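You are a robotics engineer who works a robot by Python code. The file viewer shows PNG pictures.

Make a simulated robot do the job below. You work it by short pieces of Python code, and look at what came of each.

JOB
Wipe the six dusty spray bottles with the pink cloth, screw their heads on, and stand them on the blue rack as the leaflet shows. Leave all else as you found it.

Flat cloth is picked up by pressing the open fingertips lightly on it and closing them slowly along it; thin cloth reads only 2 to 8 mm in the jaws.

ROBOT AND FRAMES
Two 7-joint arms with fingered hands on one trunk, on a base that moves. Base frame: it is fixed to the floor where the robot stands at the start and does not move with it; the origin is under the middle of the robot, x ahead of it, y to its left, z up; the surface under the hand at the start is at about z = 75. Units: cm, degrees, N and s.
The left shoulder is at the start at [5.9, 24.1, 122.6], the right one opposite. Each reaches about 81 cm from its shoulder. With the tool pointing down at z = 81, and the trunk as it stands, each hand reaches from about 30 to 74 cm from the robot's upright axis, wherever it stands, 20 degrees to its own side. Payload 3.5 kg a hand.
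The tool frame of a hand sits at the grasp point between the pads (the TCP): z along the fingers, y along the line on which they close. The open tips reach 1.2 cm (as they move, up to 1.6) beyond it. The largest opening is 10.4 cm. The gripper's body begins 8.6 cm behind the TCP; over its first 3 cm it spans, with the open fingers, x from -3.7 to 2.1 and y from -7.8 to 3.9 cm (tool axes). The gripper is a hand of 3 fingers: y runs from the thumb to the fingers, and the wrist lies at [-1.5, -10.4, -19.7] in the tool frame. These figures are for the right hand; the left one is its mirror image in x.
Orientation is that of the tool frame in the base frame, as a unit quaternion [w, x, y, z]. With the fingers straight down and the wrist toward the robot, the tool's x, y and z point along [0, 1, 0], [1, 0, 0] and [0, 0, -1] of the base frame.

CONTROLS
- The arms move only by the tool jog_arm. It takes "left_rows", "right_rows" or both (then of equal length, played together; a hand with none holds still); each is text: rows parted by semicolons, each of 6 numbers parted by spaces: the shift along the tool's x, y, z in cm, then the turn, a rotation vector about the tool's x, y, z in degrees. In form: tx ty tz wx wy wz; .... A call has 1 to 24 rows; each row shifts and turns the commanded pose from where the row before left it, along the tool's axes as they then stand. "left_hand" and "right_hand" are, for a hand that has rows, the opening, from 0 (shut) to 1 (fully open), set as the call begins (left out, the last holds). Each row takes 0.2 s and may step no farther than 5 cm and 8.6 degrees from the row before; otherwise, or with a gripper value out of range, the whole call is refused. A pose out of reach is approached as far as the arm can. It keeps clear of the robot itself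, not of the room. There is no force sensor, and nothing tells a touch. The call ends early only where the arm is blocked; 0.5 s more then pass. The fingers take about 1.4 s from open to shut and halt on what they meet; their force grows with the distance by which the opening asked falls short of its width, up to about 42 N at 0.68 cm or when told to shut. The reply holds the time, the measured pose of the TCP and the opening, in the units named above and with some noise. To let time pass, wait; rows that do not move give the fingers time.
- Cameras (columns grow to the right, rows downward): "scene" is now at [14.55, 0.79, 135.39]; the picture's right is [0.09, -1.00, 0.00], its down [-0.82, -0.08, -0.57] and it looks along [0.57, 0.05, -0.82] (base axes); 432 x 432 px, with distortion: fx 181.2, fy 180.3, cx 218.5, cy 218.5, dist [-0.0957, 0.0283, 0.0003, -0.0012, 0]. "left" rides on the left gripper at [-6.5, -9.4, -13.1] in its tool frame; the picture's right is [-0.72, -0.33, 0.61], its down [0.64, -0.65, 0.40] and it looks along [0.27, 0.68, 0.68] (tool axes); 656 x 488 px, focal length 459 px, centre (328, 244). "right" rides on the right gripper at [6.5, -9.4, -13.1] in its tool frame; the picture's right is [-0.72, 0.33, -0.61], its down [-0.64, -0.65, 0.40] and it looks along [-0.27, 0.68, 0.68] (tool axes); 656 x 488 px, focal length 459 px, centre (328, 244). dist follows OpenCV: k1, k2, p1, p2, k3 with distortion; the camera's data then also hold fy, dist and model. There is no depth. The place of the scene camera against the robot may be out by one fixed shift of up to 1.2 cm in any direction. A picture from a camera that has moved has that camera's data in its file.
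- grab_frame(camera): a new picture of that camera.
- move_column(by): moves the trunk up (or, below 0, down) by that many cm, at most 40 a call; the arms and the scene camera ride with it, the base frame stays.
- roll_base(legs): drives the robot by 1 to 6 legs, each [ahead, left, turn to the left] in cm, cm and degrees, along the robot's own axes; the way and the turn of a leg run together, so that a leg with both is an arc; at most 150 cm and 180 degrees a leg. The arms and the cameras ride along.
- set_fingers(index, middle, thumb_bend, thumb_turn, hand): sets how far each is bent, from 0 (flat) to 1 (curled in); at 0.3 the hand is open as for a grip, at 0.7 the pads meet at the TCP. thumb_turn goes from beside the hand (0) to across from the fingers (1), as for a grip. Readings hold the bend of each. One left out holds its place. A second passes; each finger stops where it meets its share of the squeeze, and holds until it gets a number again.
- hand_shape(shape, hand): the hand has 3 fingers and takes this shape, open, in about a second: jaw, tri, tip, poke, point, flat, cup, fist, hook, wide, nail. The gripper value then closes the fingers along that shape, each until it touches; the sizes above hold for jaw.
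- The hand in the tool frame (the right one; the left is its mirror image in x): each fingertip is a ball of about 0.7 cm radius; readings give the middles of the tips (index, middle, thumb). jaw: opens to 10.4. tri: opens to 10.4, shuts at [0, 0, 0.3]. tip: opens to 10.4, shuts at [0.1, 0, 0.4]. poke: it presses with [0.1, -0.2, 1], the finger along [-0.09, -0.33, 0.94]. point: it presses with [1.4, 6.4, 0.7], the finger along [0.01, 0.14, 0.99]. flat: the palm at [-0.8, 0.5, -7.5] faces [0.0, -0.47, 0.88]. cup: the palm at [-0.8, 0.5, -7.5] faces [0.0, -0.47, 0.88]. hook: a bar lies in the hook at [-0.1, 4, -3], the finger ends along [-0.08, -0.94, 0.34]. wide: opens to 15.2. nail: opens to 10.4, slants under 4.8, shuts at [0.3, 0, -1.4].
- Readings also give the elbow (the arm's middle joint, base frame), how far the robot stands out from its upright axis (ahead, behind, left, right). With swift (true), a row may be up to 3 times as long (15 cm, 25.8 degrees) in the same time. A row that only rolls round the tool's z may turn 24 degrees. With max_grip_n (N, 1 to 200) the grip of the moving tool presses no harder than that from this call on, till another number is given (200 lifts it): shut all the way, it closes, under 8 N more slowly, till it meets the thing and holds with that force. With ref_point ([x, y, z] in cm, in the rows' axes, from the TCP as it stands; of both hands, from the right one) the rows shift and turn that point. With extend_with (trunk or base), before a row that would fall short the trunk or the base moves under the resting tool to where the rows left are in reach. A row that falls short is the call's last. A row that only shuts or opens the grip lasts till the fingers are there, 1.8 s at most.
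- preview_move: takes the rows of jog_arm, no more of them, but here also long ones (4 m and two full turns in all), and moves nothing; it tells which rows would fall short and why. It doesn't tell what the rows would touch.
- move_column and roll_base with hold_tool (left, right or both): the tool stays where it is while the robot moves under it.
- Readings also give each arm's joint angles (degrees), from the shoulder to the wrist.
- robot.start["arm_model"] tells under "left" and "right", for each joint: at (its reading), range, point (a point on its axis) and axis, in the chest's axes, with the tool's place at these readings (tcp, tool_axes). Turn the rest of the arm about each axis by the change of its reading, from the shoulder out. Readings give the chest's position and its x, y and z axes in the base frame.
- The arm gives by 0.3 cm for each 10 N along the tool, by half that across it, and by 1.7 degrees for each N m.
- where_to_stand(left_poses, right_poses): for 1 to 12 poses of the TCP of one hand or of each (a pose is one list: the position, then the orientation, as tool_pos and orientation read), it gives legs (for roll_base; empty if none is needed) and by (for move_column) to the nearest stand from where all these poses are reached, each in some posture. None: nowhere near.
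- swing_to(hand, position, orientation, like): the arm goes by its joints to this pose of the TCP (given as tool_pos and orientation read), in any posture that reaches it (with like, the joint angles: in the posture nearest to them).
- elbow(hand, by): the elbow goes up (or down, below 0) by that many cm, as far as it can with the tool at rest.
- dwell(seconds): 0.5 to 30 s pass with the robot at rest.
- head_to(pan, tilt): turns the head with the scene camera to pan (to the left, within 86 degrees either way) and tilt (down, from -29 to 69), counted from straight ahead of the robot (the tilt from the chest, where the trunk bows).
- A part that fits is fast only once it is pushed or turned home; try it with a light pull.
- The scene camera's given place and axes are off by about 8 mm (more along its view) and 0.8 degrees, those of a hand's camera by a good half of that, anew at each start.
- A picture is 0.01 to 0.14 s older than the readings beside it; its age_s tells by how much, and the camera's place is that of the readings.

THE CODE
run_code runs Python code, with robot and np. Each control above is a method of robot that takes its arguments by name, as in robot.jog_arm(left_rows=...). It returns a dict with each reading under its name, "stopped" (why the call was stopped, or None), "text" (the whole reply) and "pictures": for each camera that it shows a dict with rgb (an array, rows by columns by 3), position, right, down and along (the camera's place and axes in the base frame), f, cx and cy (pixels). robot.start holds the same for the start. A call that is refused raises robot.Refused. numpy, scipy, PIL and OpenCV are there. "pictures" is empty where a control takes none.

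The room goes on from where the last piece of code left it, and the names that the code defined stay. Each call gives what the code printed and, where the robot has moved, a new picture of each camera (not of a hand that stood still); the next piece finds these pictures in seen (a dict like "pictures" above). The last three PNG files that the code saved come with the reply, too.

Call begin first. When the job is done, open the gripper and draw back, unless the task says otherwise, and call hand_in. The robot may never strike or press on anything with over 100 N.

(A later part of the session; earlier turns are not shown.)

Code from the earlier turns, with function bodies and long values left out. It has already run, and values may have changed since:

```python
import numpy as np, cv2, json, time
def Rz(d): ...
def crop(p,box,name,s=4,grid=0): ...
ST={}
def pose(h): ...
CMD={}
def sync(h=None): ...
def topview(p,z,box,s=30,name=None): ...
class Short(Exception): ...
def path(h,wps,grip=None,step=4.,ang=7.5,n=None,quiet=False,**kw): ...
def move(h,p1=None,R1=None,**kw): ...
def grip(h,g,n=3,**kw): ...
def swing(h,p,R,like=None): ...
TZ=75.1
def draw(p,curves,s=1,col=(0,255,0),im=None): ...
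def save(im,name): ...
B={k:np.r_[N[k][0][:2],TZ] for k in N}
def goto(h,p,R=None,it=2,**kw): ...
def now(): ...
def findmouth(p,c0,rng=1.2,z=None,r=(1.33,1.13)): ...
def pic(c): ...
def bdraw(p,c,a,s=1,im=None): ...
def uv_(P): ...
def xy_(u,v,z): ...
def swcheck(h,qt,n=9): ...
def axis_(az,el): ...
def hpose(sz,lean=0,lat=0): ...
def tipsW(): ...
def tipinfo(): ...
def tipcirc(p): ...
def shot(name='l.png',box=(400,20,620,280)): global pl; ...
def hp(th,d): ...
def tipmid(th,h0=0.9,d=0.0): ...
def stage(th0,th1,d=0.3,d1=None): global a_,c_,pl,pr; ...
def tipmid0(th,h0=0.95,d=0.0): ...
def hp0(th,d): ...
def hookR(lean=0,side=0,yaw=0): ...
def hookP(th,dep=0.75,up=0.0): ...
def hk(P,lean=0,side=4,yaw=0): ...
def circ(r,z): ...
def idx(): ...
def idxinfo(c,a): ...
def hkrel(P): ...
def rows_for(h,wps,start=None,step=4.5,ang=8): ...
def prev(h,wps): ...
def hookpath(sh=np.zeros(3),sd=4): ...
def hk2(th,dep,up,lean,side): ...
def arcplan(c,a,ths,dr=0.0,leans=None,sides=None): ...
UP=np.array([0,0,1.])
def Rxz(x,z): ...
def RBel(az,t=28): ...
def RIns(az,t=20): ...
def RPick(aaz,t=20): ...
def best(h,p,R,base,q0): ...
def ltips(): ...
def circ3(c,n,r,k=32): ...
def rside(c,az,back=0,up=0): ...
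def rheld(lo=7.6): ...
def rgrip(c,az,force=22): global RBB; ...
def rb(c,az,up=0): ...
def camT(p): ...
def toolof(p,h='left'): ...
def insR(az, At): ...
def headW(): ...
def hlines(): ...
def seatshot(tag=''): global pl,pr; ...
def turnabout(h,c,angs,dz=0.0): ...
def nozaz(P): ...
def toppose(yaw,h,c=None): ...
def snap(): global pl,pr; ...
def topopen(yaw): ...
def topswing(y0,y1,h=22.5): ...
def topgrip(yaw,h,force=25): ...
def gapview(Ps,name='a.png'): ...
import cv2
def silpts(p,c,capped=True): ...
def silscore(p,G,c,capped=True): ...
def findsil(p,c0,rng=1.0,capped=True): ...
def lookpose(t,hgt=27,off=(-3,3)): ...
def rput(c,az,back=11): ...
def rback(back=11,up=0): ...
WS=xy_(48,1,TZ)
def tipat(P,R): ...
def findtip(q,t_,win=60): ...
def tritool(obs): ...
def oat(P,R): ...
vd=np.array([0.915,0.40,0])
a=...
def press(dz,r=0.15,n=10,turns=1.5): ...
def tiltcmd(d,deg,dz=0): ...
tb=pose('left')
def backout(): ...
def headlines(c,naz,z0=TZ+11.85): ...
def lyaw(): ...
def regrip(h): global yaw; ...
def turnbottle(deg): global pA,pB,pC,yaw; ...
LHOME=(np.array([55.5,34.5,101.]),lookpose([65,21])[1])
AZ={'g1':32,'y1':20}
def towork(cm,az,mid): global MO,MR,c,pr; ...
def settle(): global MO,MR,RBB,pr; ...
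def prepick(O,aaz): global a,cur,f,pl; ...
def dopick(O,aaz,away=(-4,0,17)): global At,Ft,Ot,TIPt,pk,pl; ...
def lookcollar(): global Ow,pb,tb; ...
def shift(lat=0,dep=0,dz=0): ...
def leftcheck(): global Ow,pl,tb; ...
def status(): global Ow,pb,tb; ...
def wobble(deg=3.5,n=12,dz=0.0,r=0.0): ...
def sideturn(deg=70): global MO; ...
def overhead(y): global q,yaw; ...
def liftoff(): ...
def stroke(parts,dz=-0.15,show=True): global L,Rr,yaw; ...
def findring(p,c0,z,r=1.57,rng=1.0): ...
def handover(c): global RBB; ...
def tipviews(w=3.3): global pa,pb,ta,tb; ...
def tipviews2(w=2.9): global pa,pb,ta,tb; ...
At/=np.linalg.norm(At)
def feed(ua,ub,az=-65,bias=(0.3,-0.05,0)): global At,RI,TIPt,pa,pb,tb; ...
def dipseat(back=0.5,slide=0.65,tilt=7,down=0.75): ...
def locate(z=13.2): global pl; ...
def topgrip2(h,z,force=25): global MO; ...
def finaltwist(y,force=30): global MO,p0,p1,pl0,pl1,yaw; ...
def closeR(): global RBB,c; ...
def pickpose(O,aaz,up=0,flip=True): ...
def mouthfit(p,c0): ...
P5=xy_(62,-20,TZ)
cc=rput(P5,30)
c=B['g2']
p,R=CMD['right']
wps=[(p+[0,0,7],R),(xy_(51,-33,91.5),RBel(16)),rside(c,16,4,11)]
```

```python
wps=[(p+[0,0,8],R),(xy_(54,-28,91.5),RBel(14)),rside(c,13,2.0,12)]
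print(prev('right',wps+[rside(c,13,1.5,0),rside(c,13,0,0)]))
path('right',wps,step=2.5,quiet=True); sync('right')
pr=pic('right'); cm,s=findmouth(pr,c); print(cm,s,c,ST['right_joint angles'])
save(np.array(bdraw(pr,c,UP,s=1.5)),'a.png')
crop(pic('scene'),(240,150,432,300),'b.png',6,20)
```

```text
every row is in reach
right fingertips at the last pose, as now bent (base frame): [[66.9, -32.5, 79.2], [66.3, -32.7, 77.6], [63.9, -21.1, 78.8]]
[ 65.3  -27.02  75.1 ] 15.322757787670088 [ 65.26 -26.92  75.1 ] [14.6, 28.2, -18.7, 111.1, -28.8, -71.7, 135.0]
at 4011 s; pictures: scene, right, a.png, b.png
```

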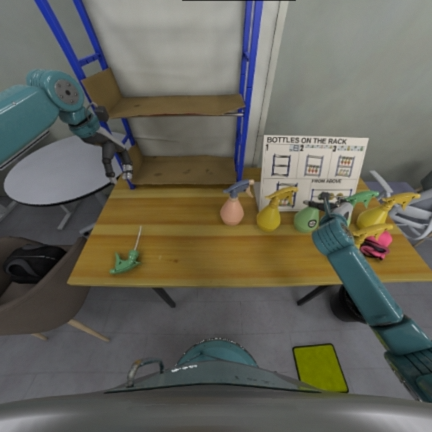

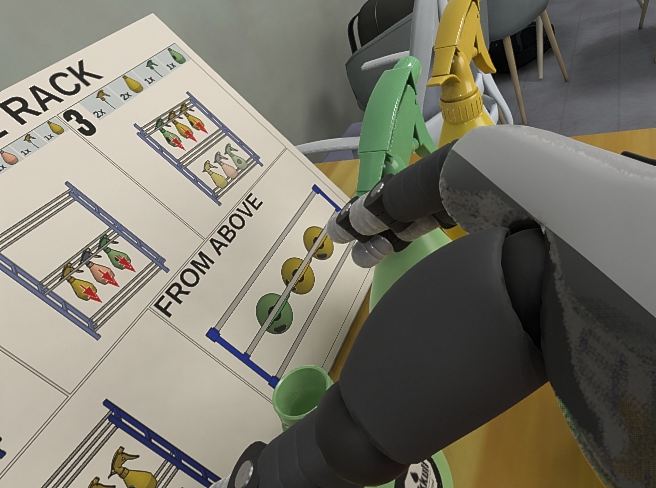

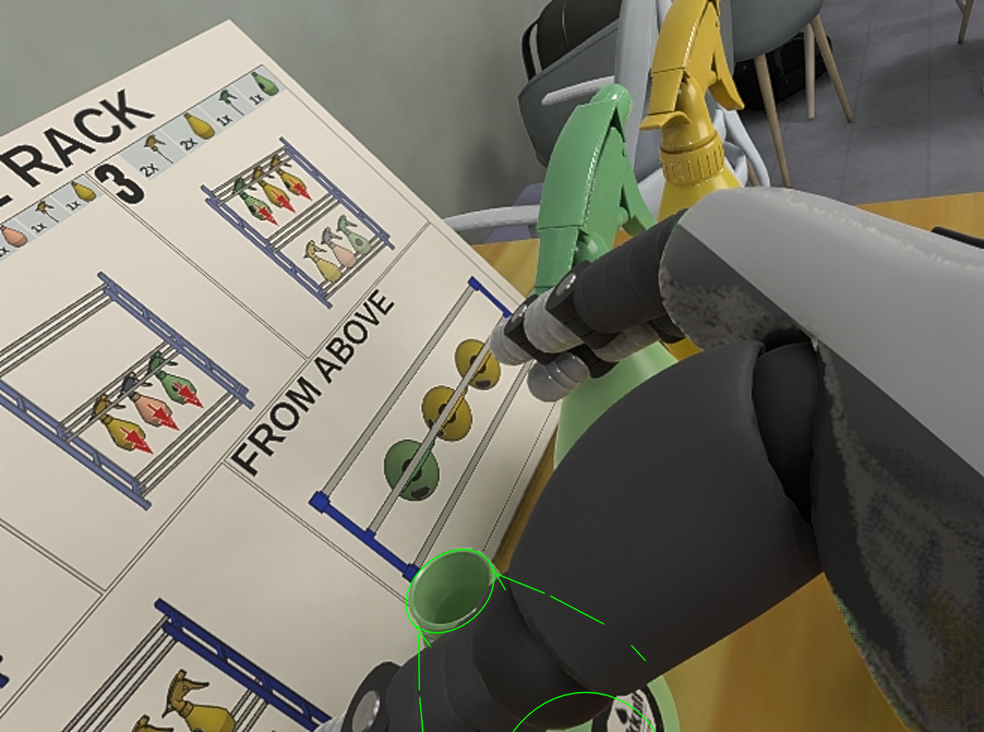

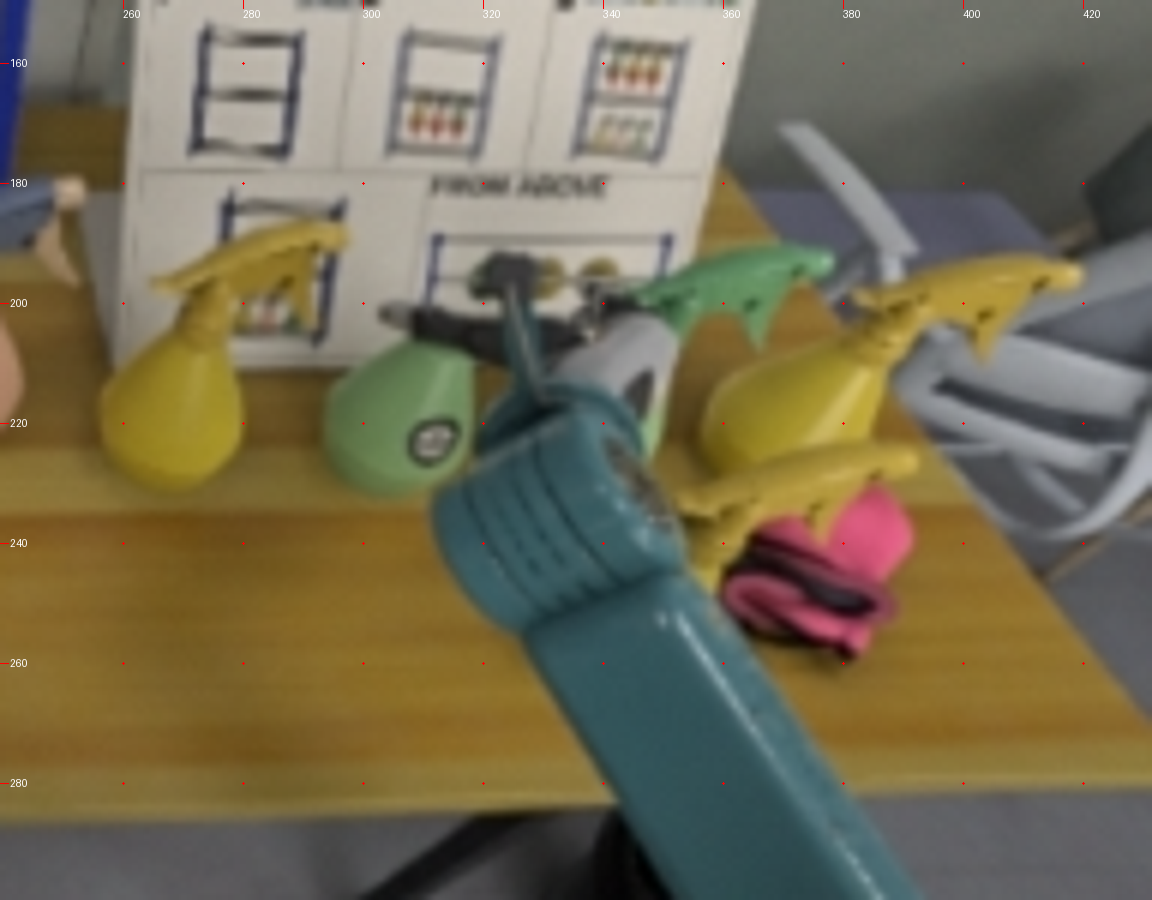

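```python
c=np.array([cm[0],cm[1],TZ]); s0=pic('scene')
move('right',*rside(c,13,1.5,6),step=1.5,quiet=True); s1=pic('scene')
move('right',*rside(c,13,1.5,0),step=1.5,quiet=True); sync('right'); s2=pic('scene')
goto('right',*rside(c,13),it=1,step=1.0)
grip('right',0.0,n=5,max_grip_n=22); rheld()
tp,tR=pose('right'); RBB=(tR.T@(np.array(c)-tp),tR.T@UP)
s3=pic('scene')
save(np.hstack([cv2.resize(x['rgb'][160:290,290:420],None,fx=3.7,fy=3.7,interpolation=cv2.INTER_CUBIC) for x in (s0,s1,s2,s3)]),'a.png')
```

```text
right goto [ 65.41 -27.18  78.83] err [ 0.15 -0.15 -0.04] 0.3 q [15.8, 20.8, -22.3, 82.5, -45.0, -53.0, 154.0]
right gap 8.41 tips [[0.6, 5.06, 0.32], [-1.12, 4.82, 0.46], [0.08, -4.7, 0.3]] bend [0.37, 0.38, 0.37, 0.99]
at 4026 s; pictures: scene, right, a.png
```

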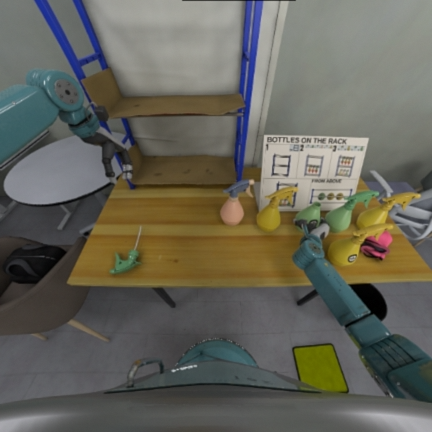

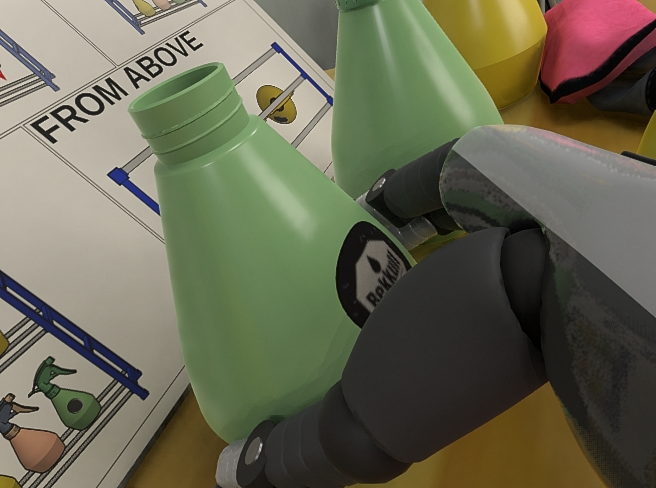

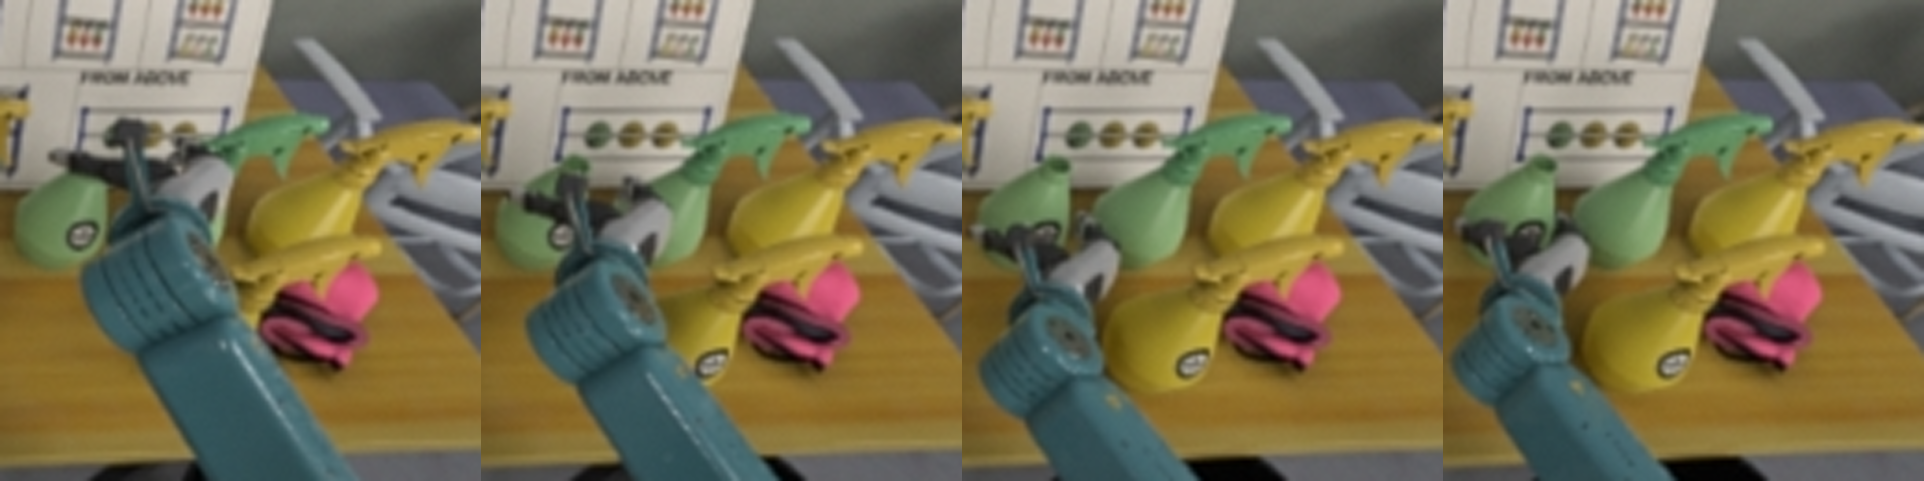

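```python
path('right',[rb(c,13,1.5),rb(xy_(57,-34,TZ),13,2),rb(xy_(50,-26,TZ),15,2),rb(xy_(47.5,-17,TZ),25,2),rb(xy_(47.5,-8,TZ),45,2),rb(WS,68,2)],step=2.0,quiet=True); sync('right'); rheld()
goto('right',*rb(WS,68,0.6),it=1,step=0.8)
p,R=CMD['right']; move('right',p-[0,0,0.7],R,step=0.25,quiet=True)
grip('right',1.0,n=4); sync('right'); closeR()
pr=pic('right'); cm,s=findmouth(pr,c); print(cm,s,pose('right')[0])
MR=np.array([cm[0],cm[1],88.0]); MO=MR+[-0.3,0.05,0]
save(np.array(draw(pr,[circ3(MR,UP,1.33)],s=4))[0:800,240:1200],'b.png')
move('left',*lookpose([44,35],off=(-3,2)),step=3,quiet=True); sync('left')
pl=pic('left')
topview(pl,76.6,(32,60,24,50),s=30,name='a.png')
```

```text
right goto [47.69  6.97 79.35] err [ 0.01 -0.12 -0.07] 0.6 q [12.0, 18.7, -53.5, 99.3, -41.9, -36.9, 136.7]
right gap 10.23 tips [[0.56, 5.96, 0.27], [-1.11, 5.9, 0.45], [-0.02, -5.94, 0.16]] bend [0.3, 0.3, 0.32, 0.97]
right gap 9.05 tips [[0.61, 5.12, 0.46], [-1.08, 4.74, 0.39], [0.12, -4.97, 0.42]] bend [0.35, 0.39, 0.34, 0.98]
(array([-3.26,  0.  ,  1.59]), array([ 0.89, -0.  , -0.46]))
[48.6   7.23 75.1 ] 15.356255211399109 [47.74  7.08 78.72]
at 4043 s; pictures: scene, right, left, b.png, a.png
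```

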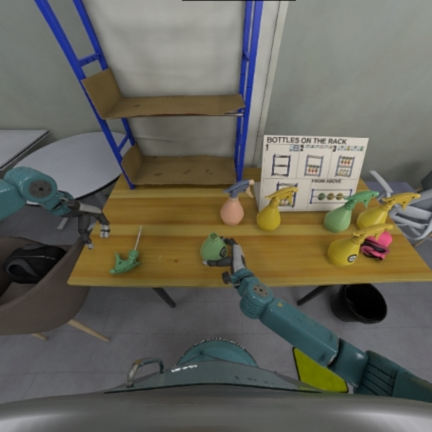

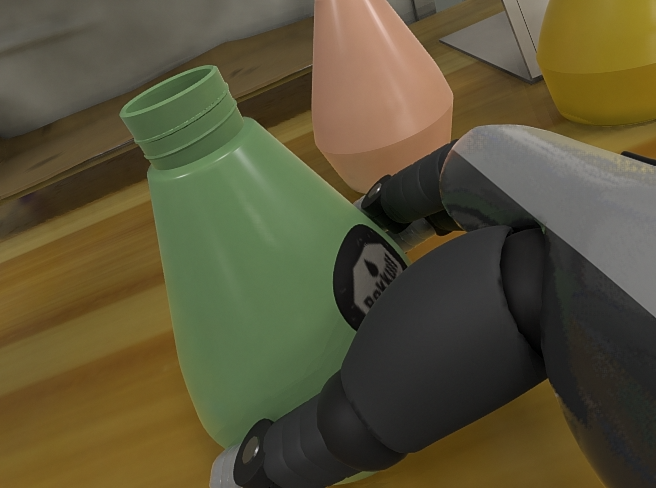

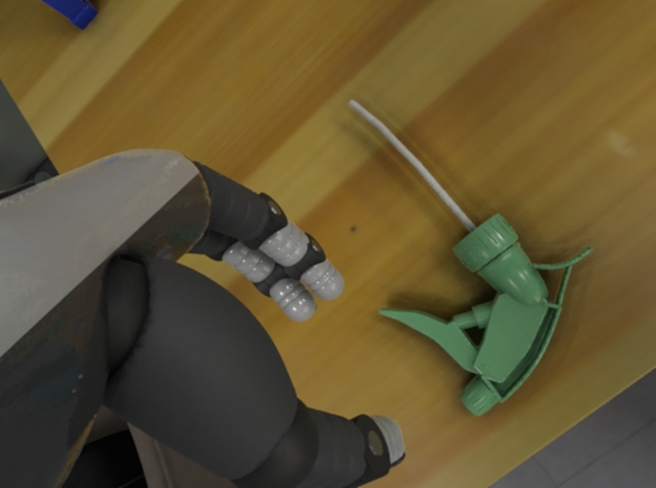

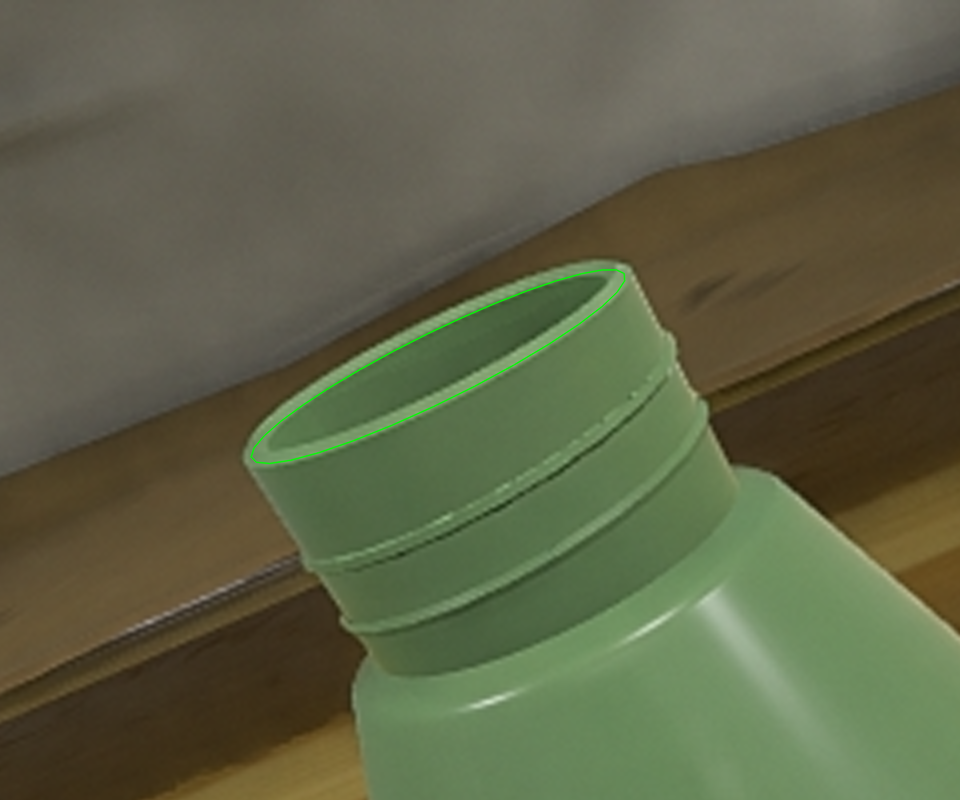

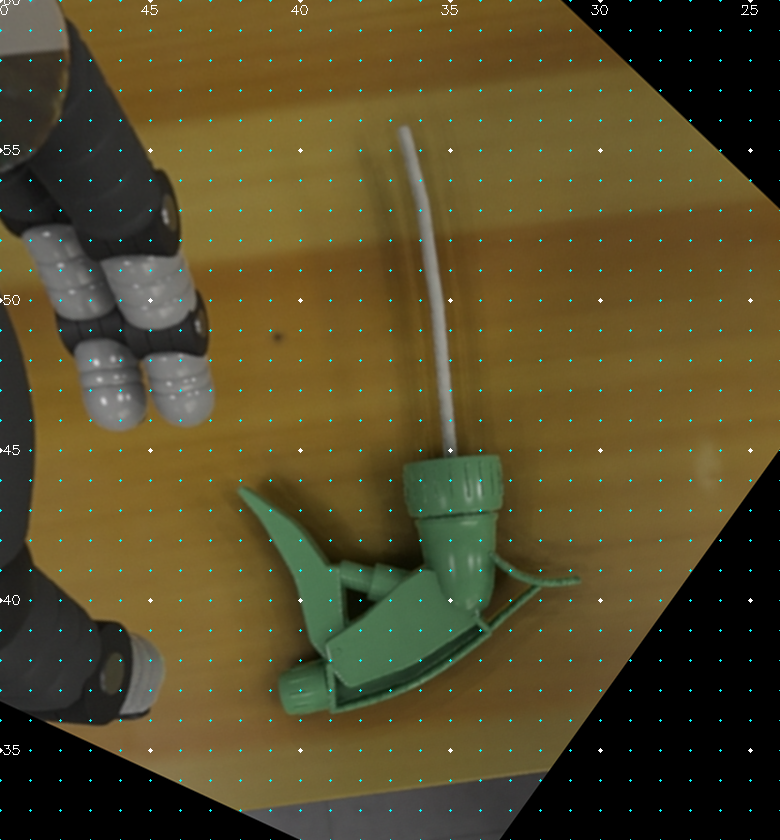

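```python
MR=MR-0.5*vd; MO=MR+[-0.3,0.05,0]
O=np.array([44.63,34.93,76.7]); aaz=-175.2
p,R=CMD['left']; move('left',p+[0,0,3],R,quiet=True)
prepick(O,aaz)
```

```text
left gap 5.2 tips [[-0.65, 3.29, 0.39], [1.11, 3.24, 0.27], [0.01, -3.44, 0.26]] bend [0.51, 0.5, 0.5, 1.0]
left goto [43.61 34.86 80.15] err [0.18 0.03 0.02] 0.2 q [48.3, 66.8, -68.1, 97.0, 106.3, -40.6, -91.7]
at 4051 s; pictures: scene, left, a.png
```

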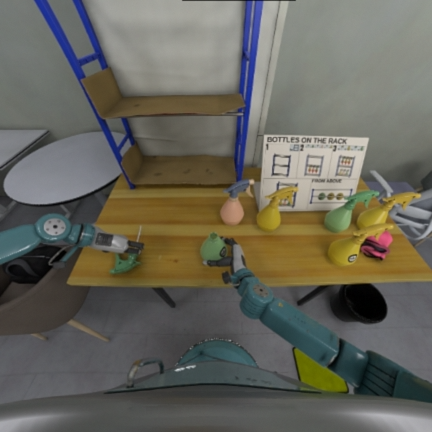

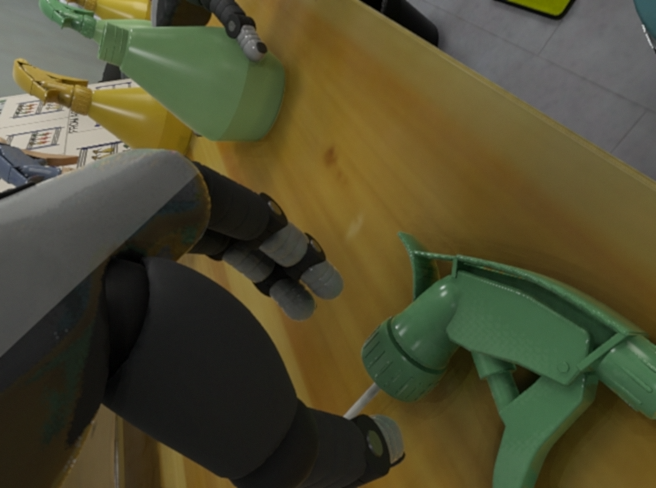

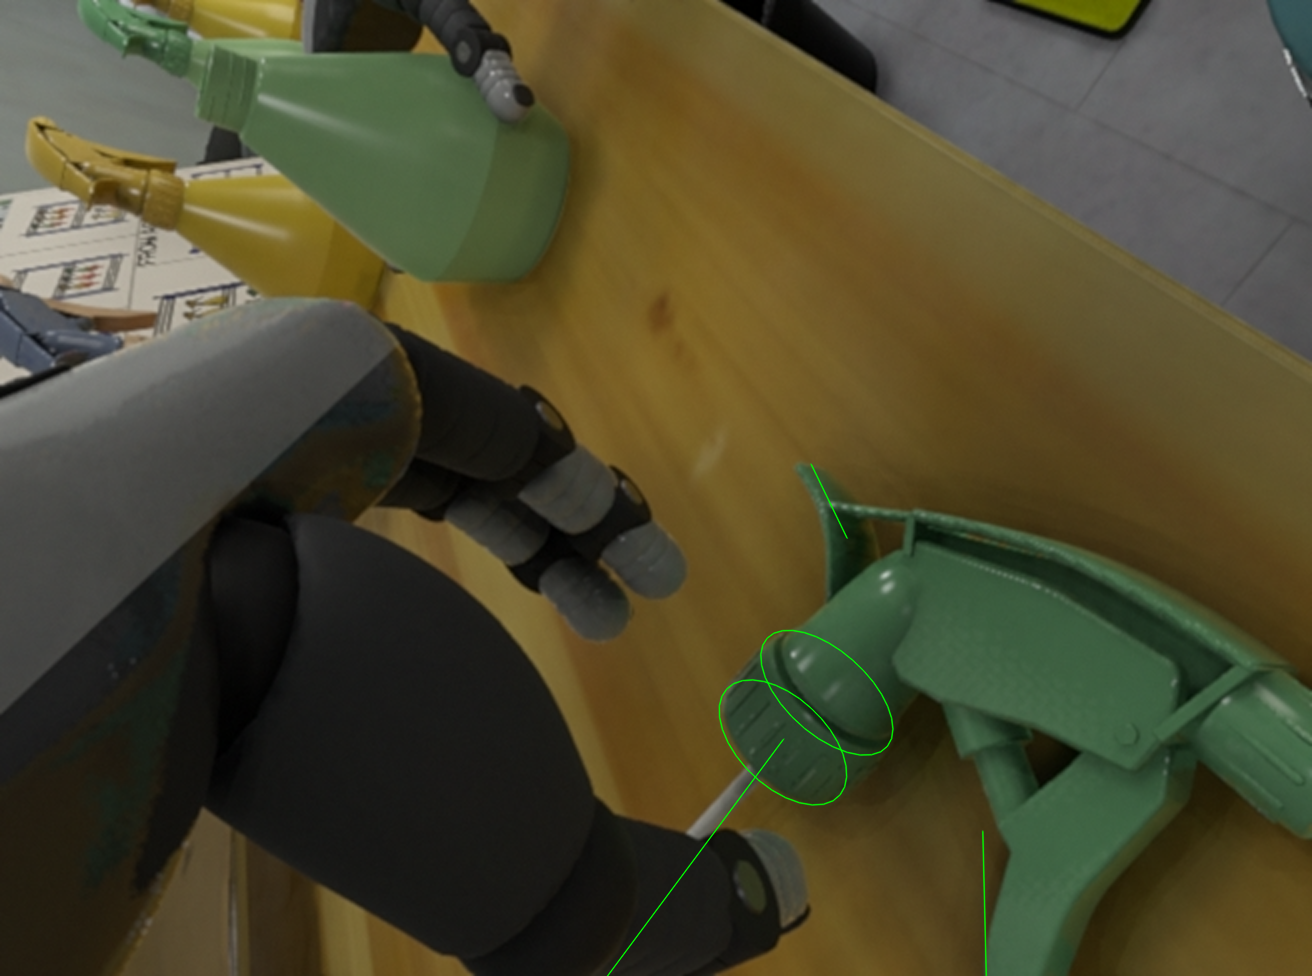

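```python
def pickpose(O,aaz,up=0,flip=True):
    a=axis_(aaz,0); R=RPick(aaz)
    return np.array([O[0],O[1],TZ+2.0+up])+1.1*a,R@Rz(180)
O=O+0.05*a
dopick(O,aaz,away=(6,-3,17))
p,R=CMD['left']
move('left',np.array([56,30,95.]),Rz(90)@R,step=3,ang=7,quiet=True); print(ST['left_joint angles'])
RI=insR(-65,At)
move('left',np.array([54,27,102.]),RI,step=3,ang=6,quiet=True); print(ST['left_joint angles'],ST['left_finger_gap'])
```

```text
left goto [43.64 34.85 76.9 ] err [ 0.16  0.02 -0.2 ] 0.2 q [45.2, 63.5, -68.0, 92.3, 107.0, -38.8, -96.1]
left gap 2.69 tips [[-0.55, 1.91, 0.37], [1.08, 1.92, 0.27], [0.02, -2.21, 0.23]] bend [0.6, 0.61, 0.59, 1.0]
[0.82 0.   0.52] [-0.94 -0.   -0.34] [11.18 -0.74  4.39]
2.67
[70.8, 38.0, -67.2, 104.0, 30.2, -92.3, 46.1]
[27.2, 60.2, -29.9, 114.9, 53.7, -21.2, 85.9] 2.62
at 4066 s; pictures: scene, left, a.png
```

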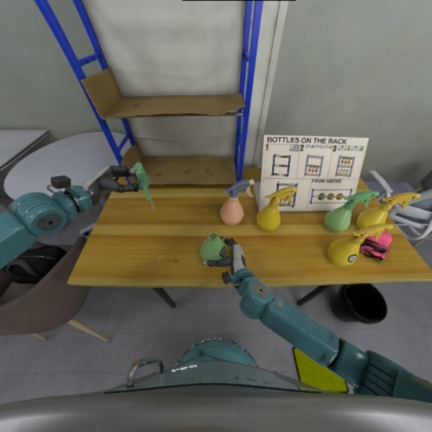

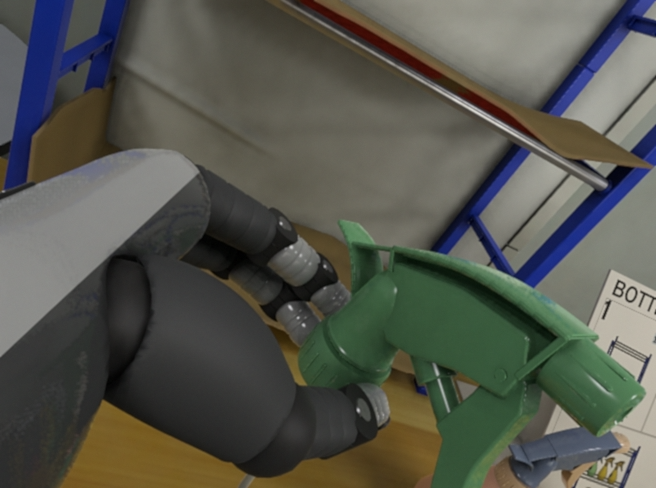

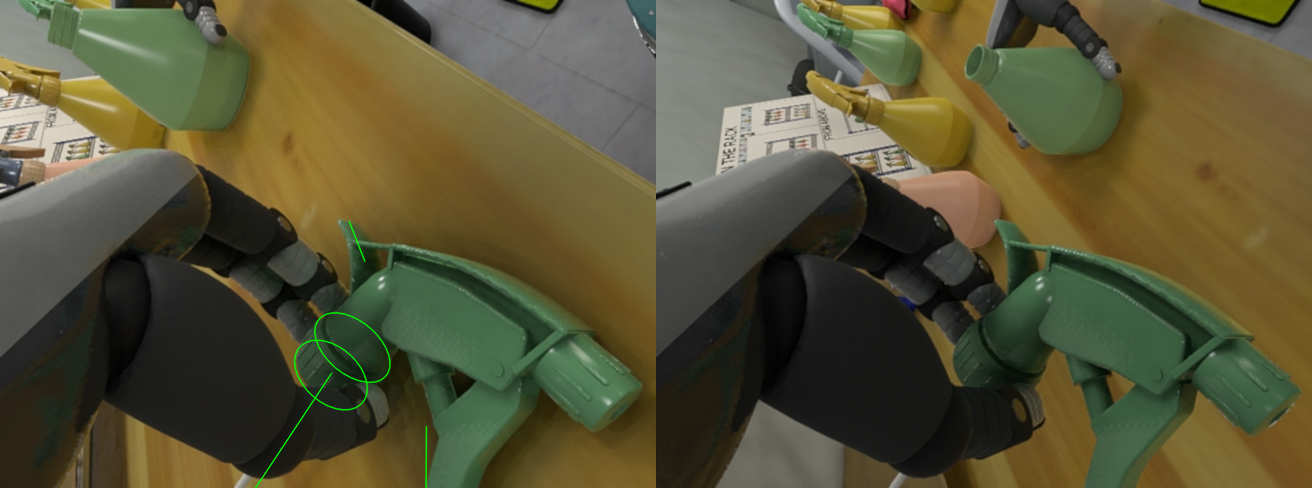

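```python
tipviews(3.2); print(ST['left_joint angles'])
```

```text
294.37296474332317 54.17013532158137
54.51915135943949 145.95226055263475
[19.8, 18.9, -39.0, 126.6, 3.3, -51.0, 98.4]
at 4071 s; pictures: scene, left, a.png, b.png
```

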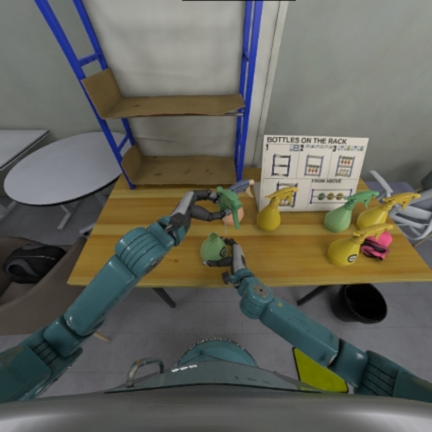

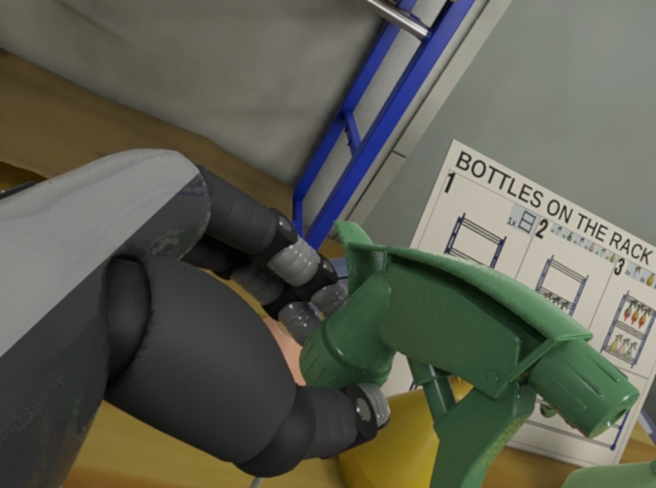

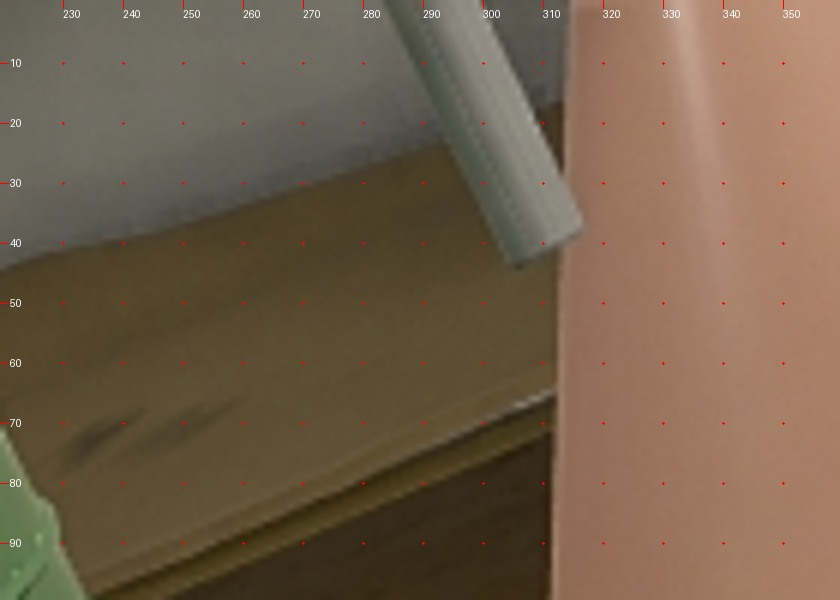

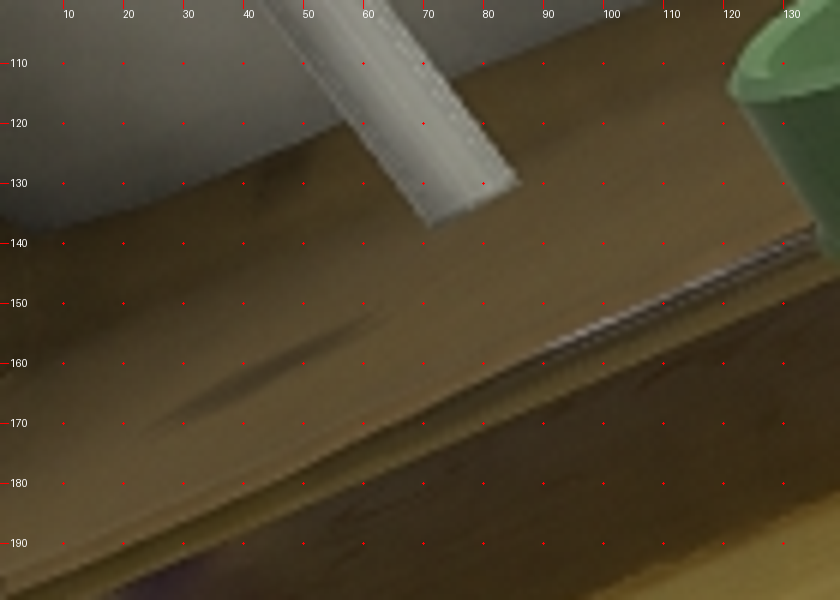

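```python
feed((311,41),(78.5,133.5)); leftcheck()
```

```text
[10.94 -0.57  4.96] [0.04, 0.04] [ 0.42 -0.48  0.03]
tilt 2.327284162626297
left goto [ 48.67   7.71 100.6 ] err [0.27 0.07 0.09] 0.2 q [19.4, 25.2, -35.3, 131.8, 9.4, -53.3, 96.7]
left goto [47.79  7.24 89.81] err [0.03 0.01 0.05] 0.2 q [8.4, 23.7, -36.8, 117.4, 1.0, -31.7, 95.2]
[47.87  7.09 88.85]
[47.87  7.09 88.85]
at 4081 s; pictures: scene, left, a.png, b.png
```

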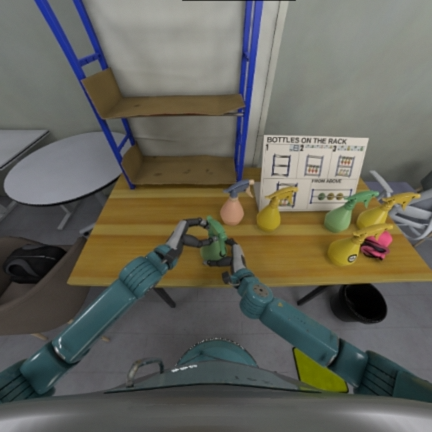

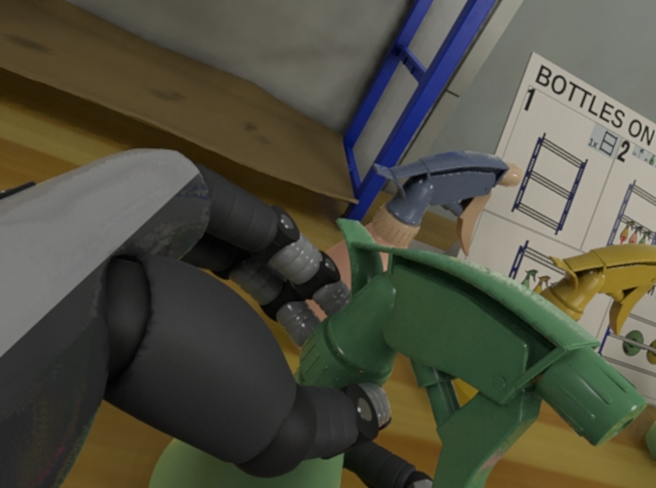

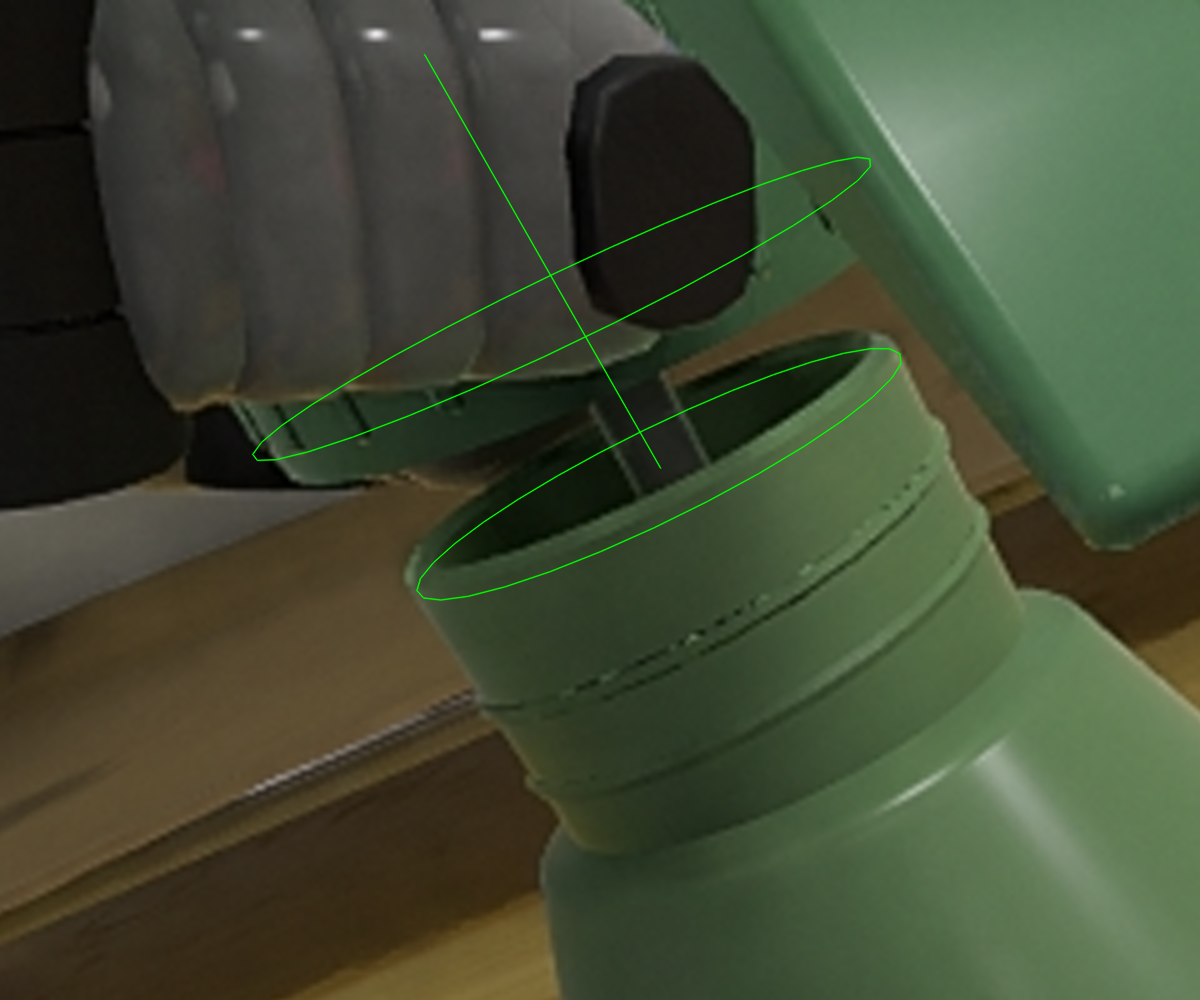

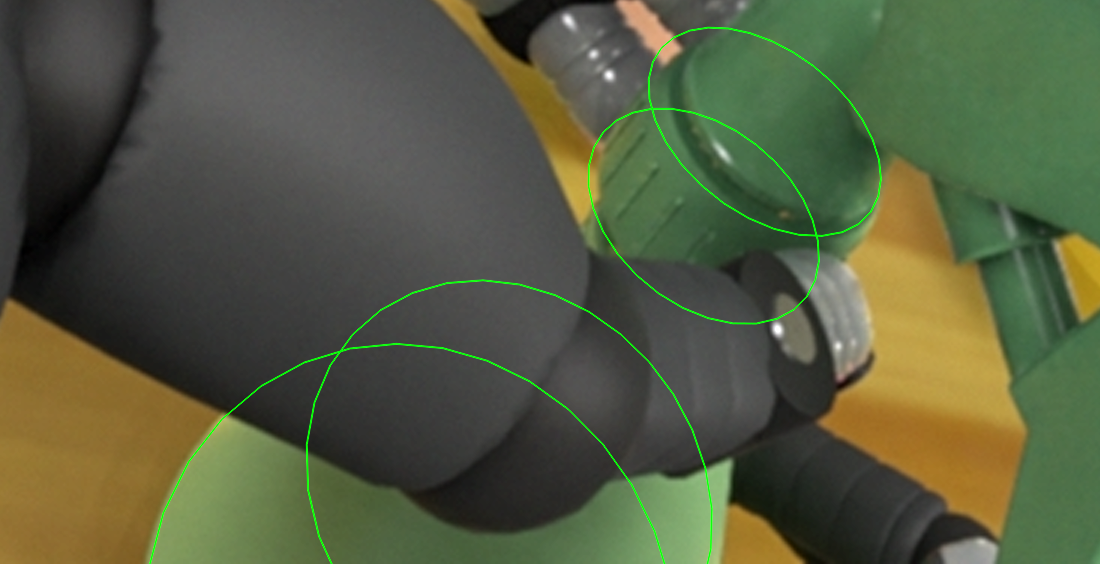

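```python
sync('left'); shift(dz=-0.25)
dipseat(0.35,0.7,7,0.8)
press(0.35,0.1,n=8,turns=2); status()
if tb[0][2]-CMD['left'][0][2]>0.2:
    wobble(4); status()
pb=pic('right'); crop(pb,(90,20,290,220),'a.png',5,10)
```

```text
O [47.63  7.04 88.76] lag [0.08 0.09 0.06] 2.68
O [47.57  7.17 87.97] lag [0.02 0.22 0.17] 2.68
O [48.13  7.23 87.86] lag [-0.05  0.01  0.06] 2.59
O [48.04  7.13 87.49] lag [-0.01 -0.04 -0.16] 2.59
O [47.95  7.15 87.24] lag [-0.1  -0.02 -0.06] 2.59
at 4088 s; pictures: scene, left, a.png
```

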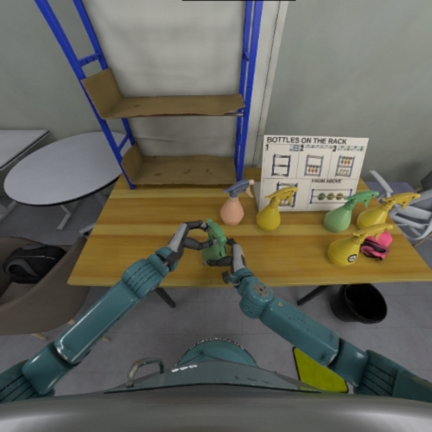

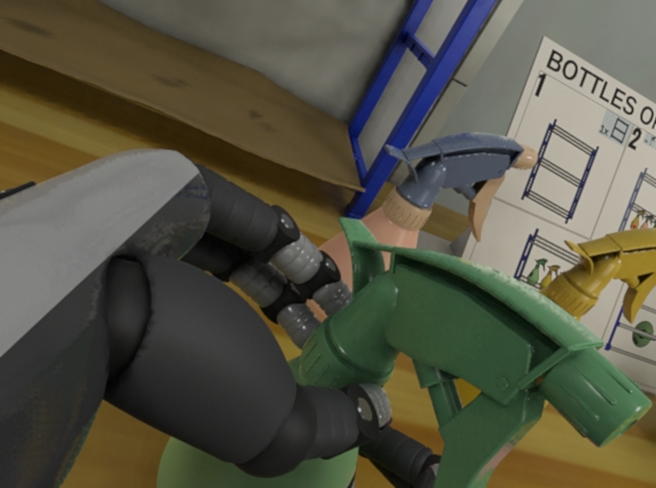

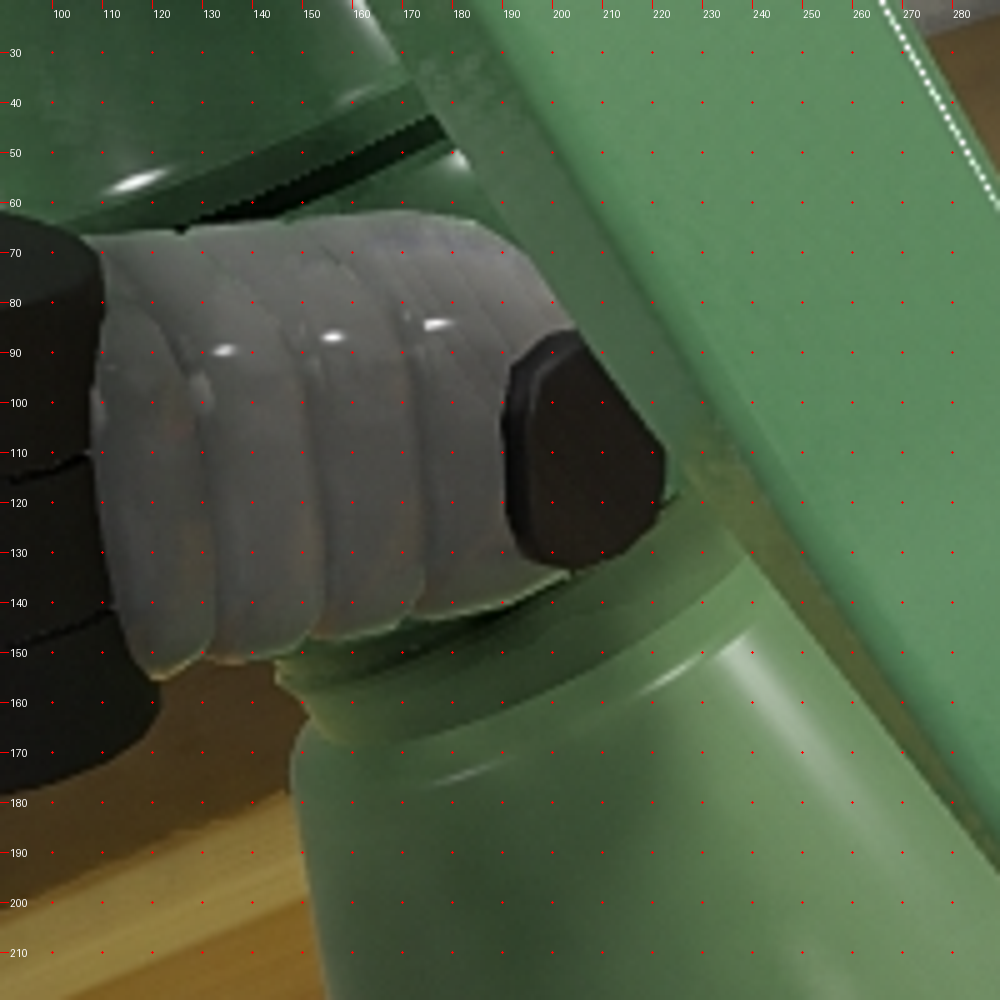

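```python
print(now())
```

```text
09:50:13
at 4088 s; pictures: none, as the robot has not moved
```

```python
status(); sync('left'); press(0.55,0.05,n=6,turns=1); status()
pb=pic('right'); crop(pb,(40,0,320,240),'a.png',3,10)
```

```text
O [47.95  7.15 87.24] lag [-0.1  -0.02 -0.06] 2.59
O [48.1   7.11 87.07] lag [ 0.14 -0.01  0.38] 2.56
at 4090 s; pictures: scene, a.png
```

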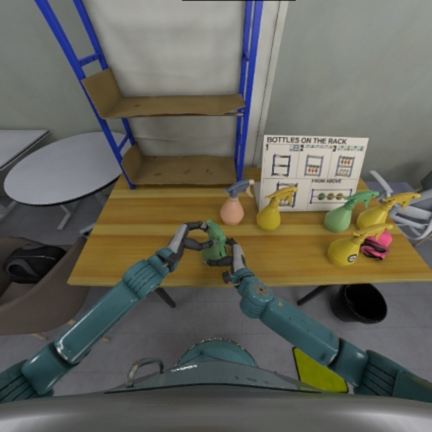

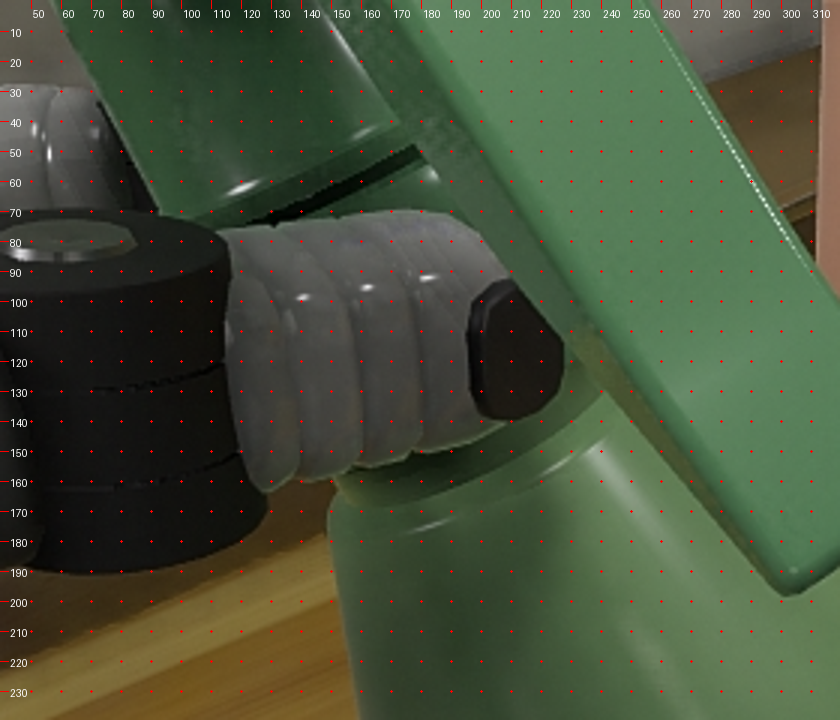

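```python
sideturn()
```

```text
O [48.26  7.08 87.1 ] lag [ 0.17 -0.04  0.26] 2.4
at 4093 s; pictures: scene, left, a.png
```

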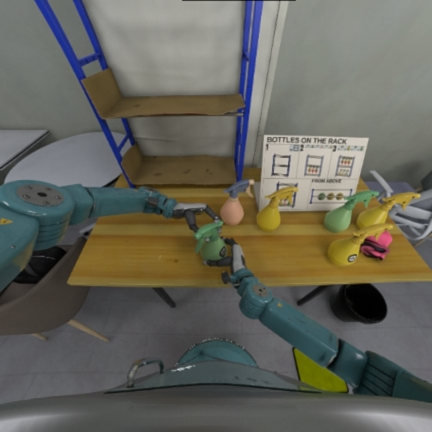

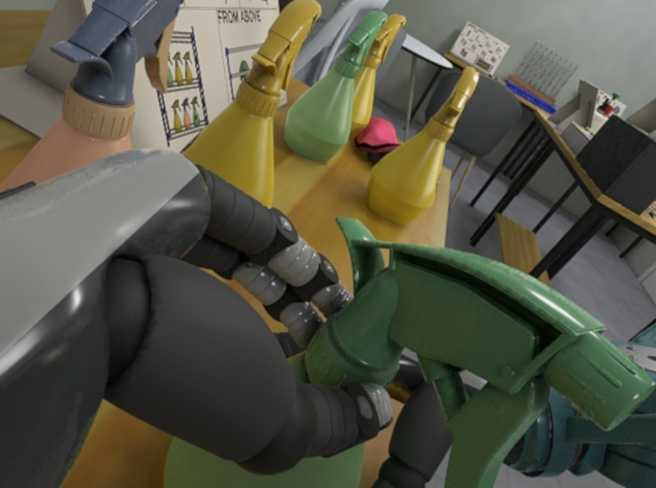

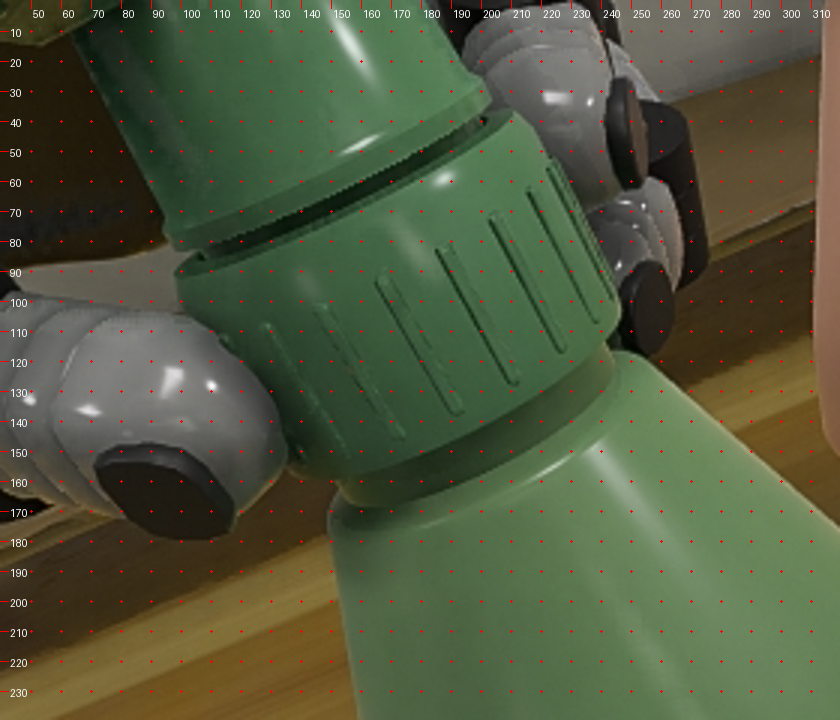

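```python
try:
    backout()
except Short as e:
    print('short',e)
print(pose('left'),ST['left_joint angles'],ST['left_finger_gap'])
pb=pic('right'); crop(pb,(40,0,320,240),'a.png',3,10)
```

```text
left gap 4.9 tips [[-0.64, 3.27, 0.39], [1.13, 3.33, 0.38], [0.04, -3.39, 0.28]] bend [0.5, 0.5, 0.52, 1.0]
(array([ 50.93,  19.85, 106.29]), array([[ 0.27,  0.71, -0.66],
       [ 0.27, -0.71, -0.65],
       [-0.92, -0.  , -0.38]])) [103.7, 33.3, -124.0, 56.8, 7.3, 79.6, 146.4] 4.9
at 4099 s; pictures: scene, left, a.png
```

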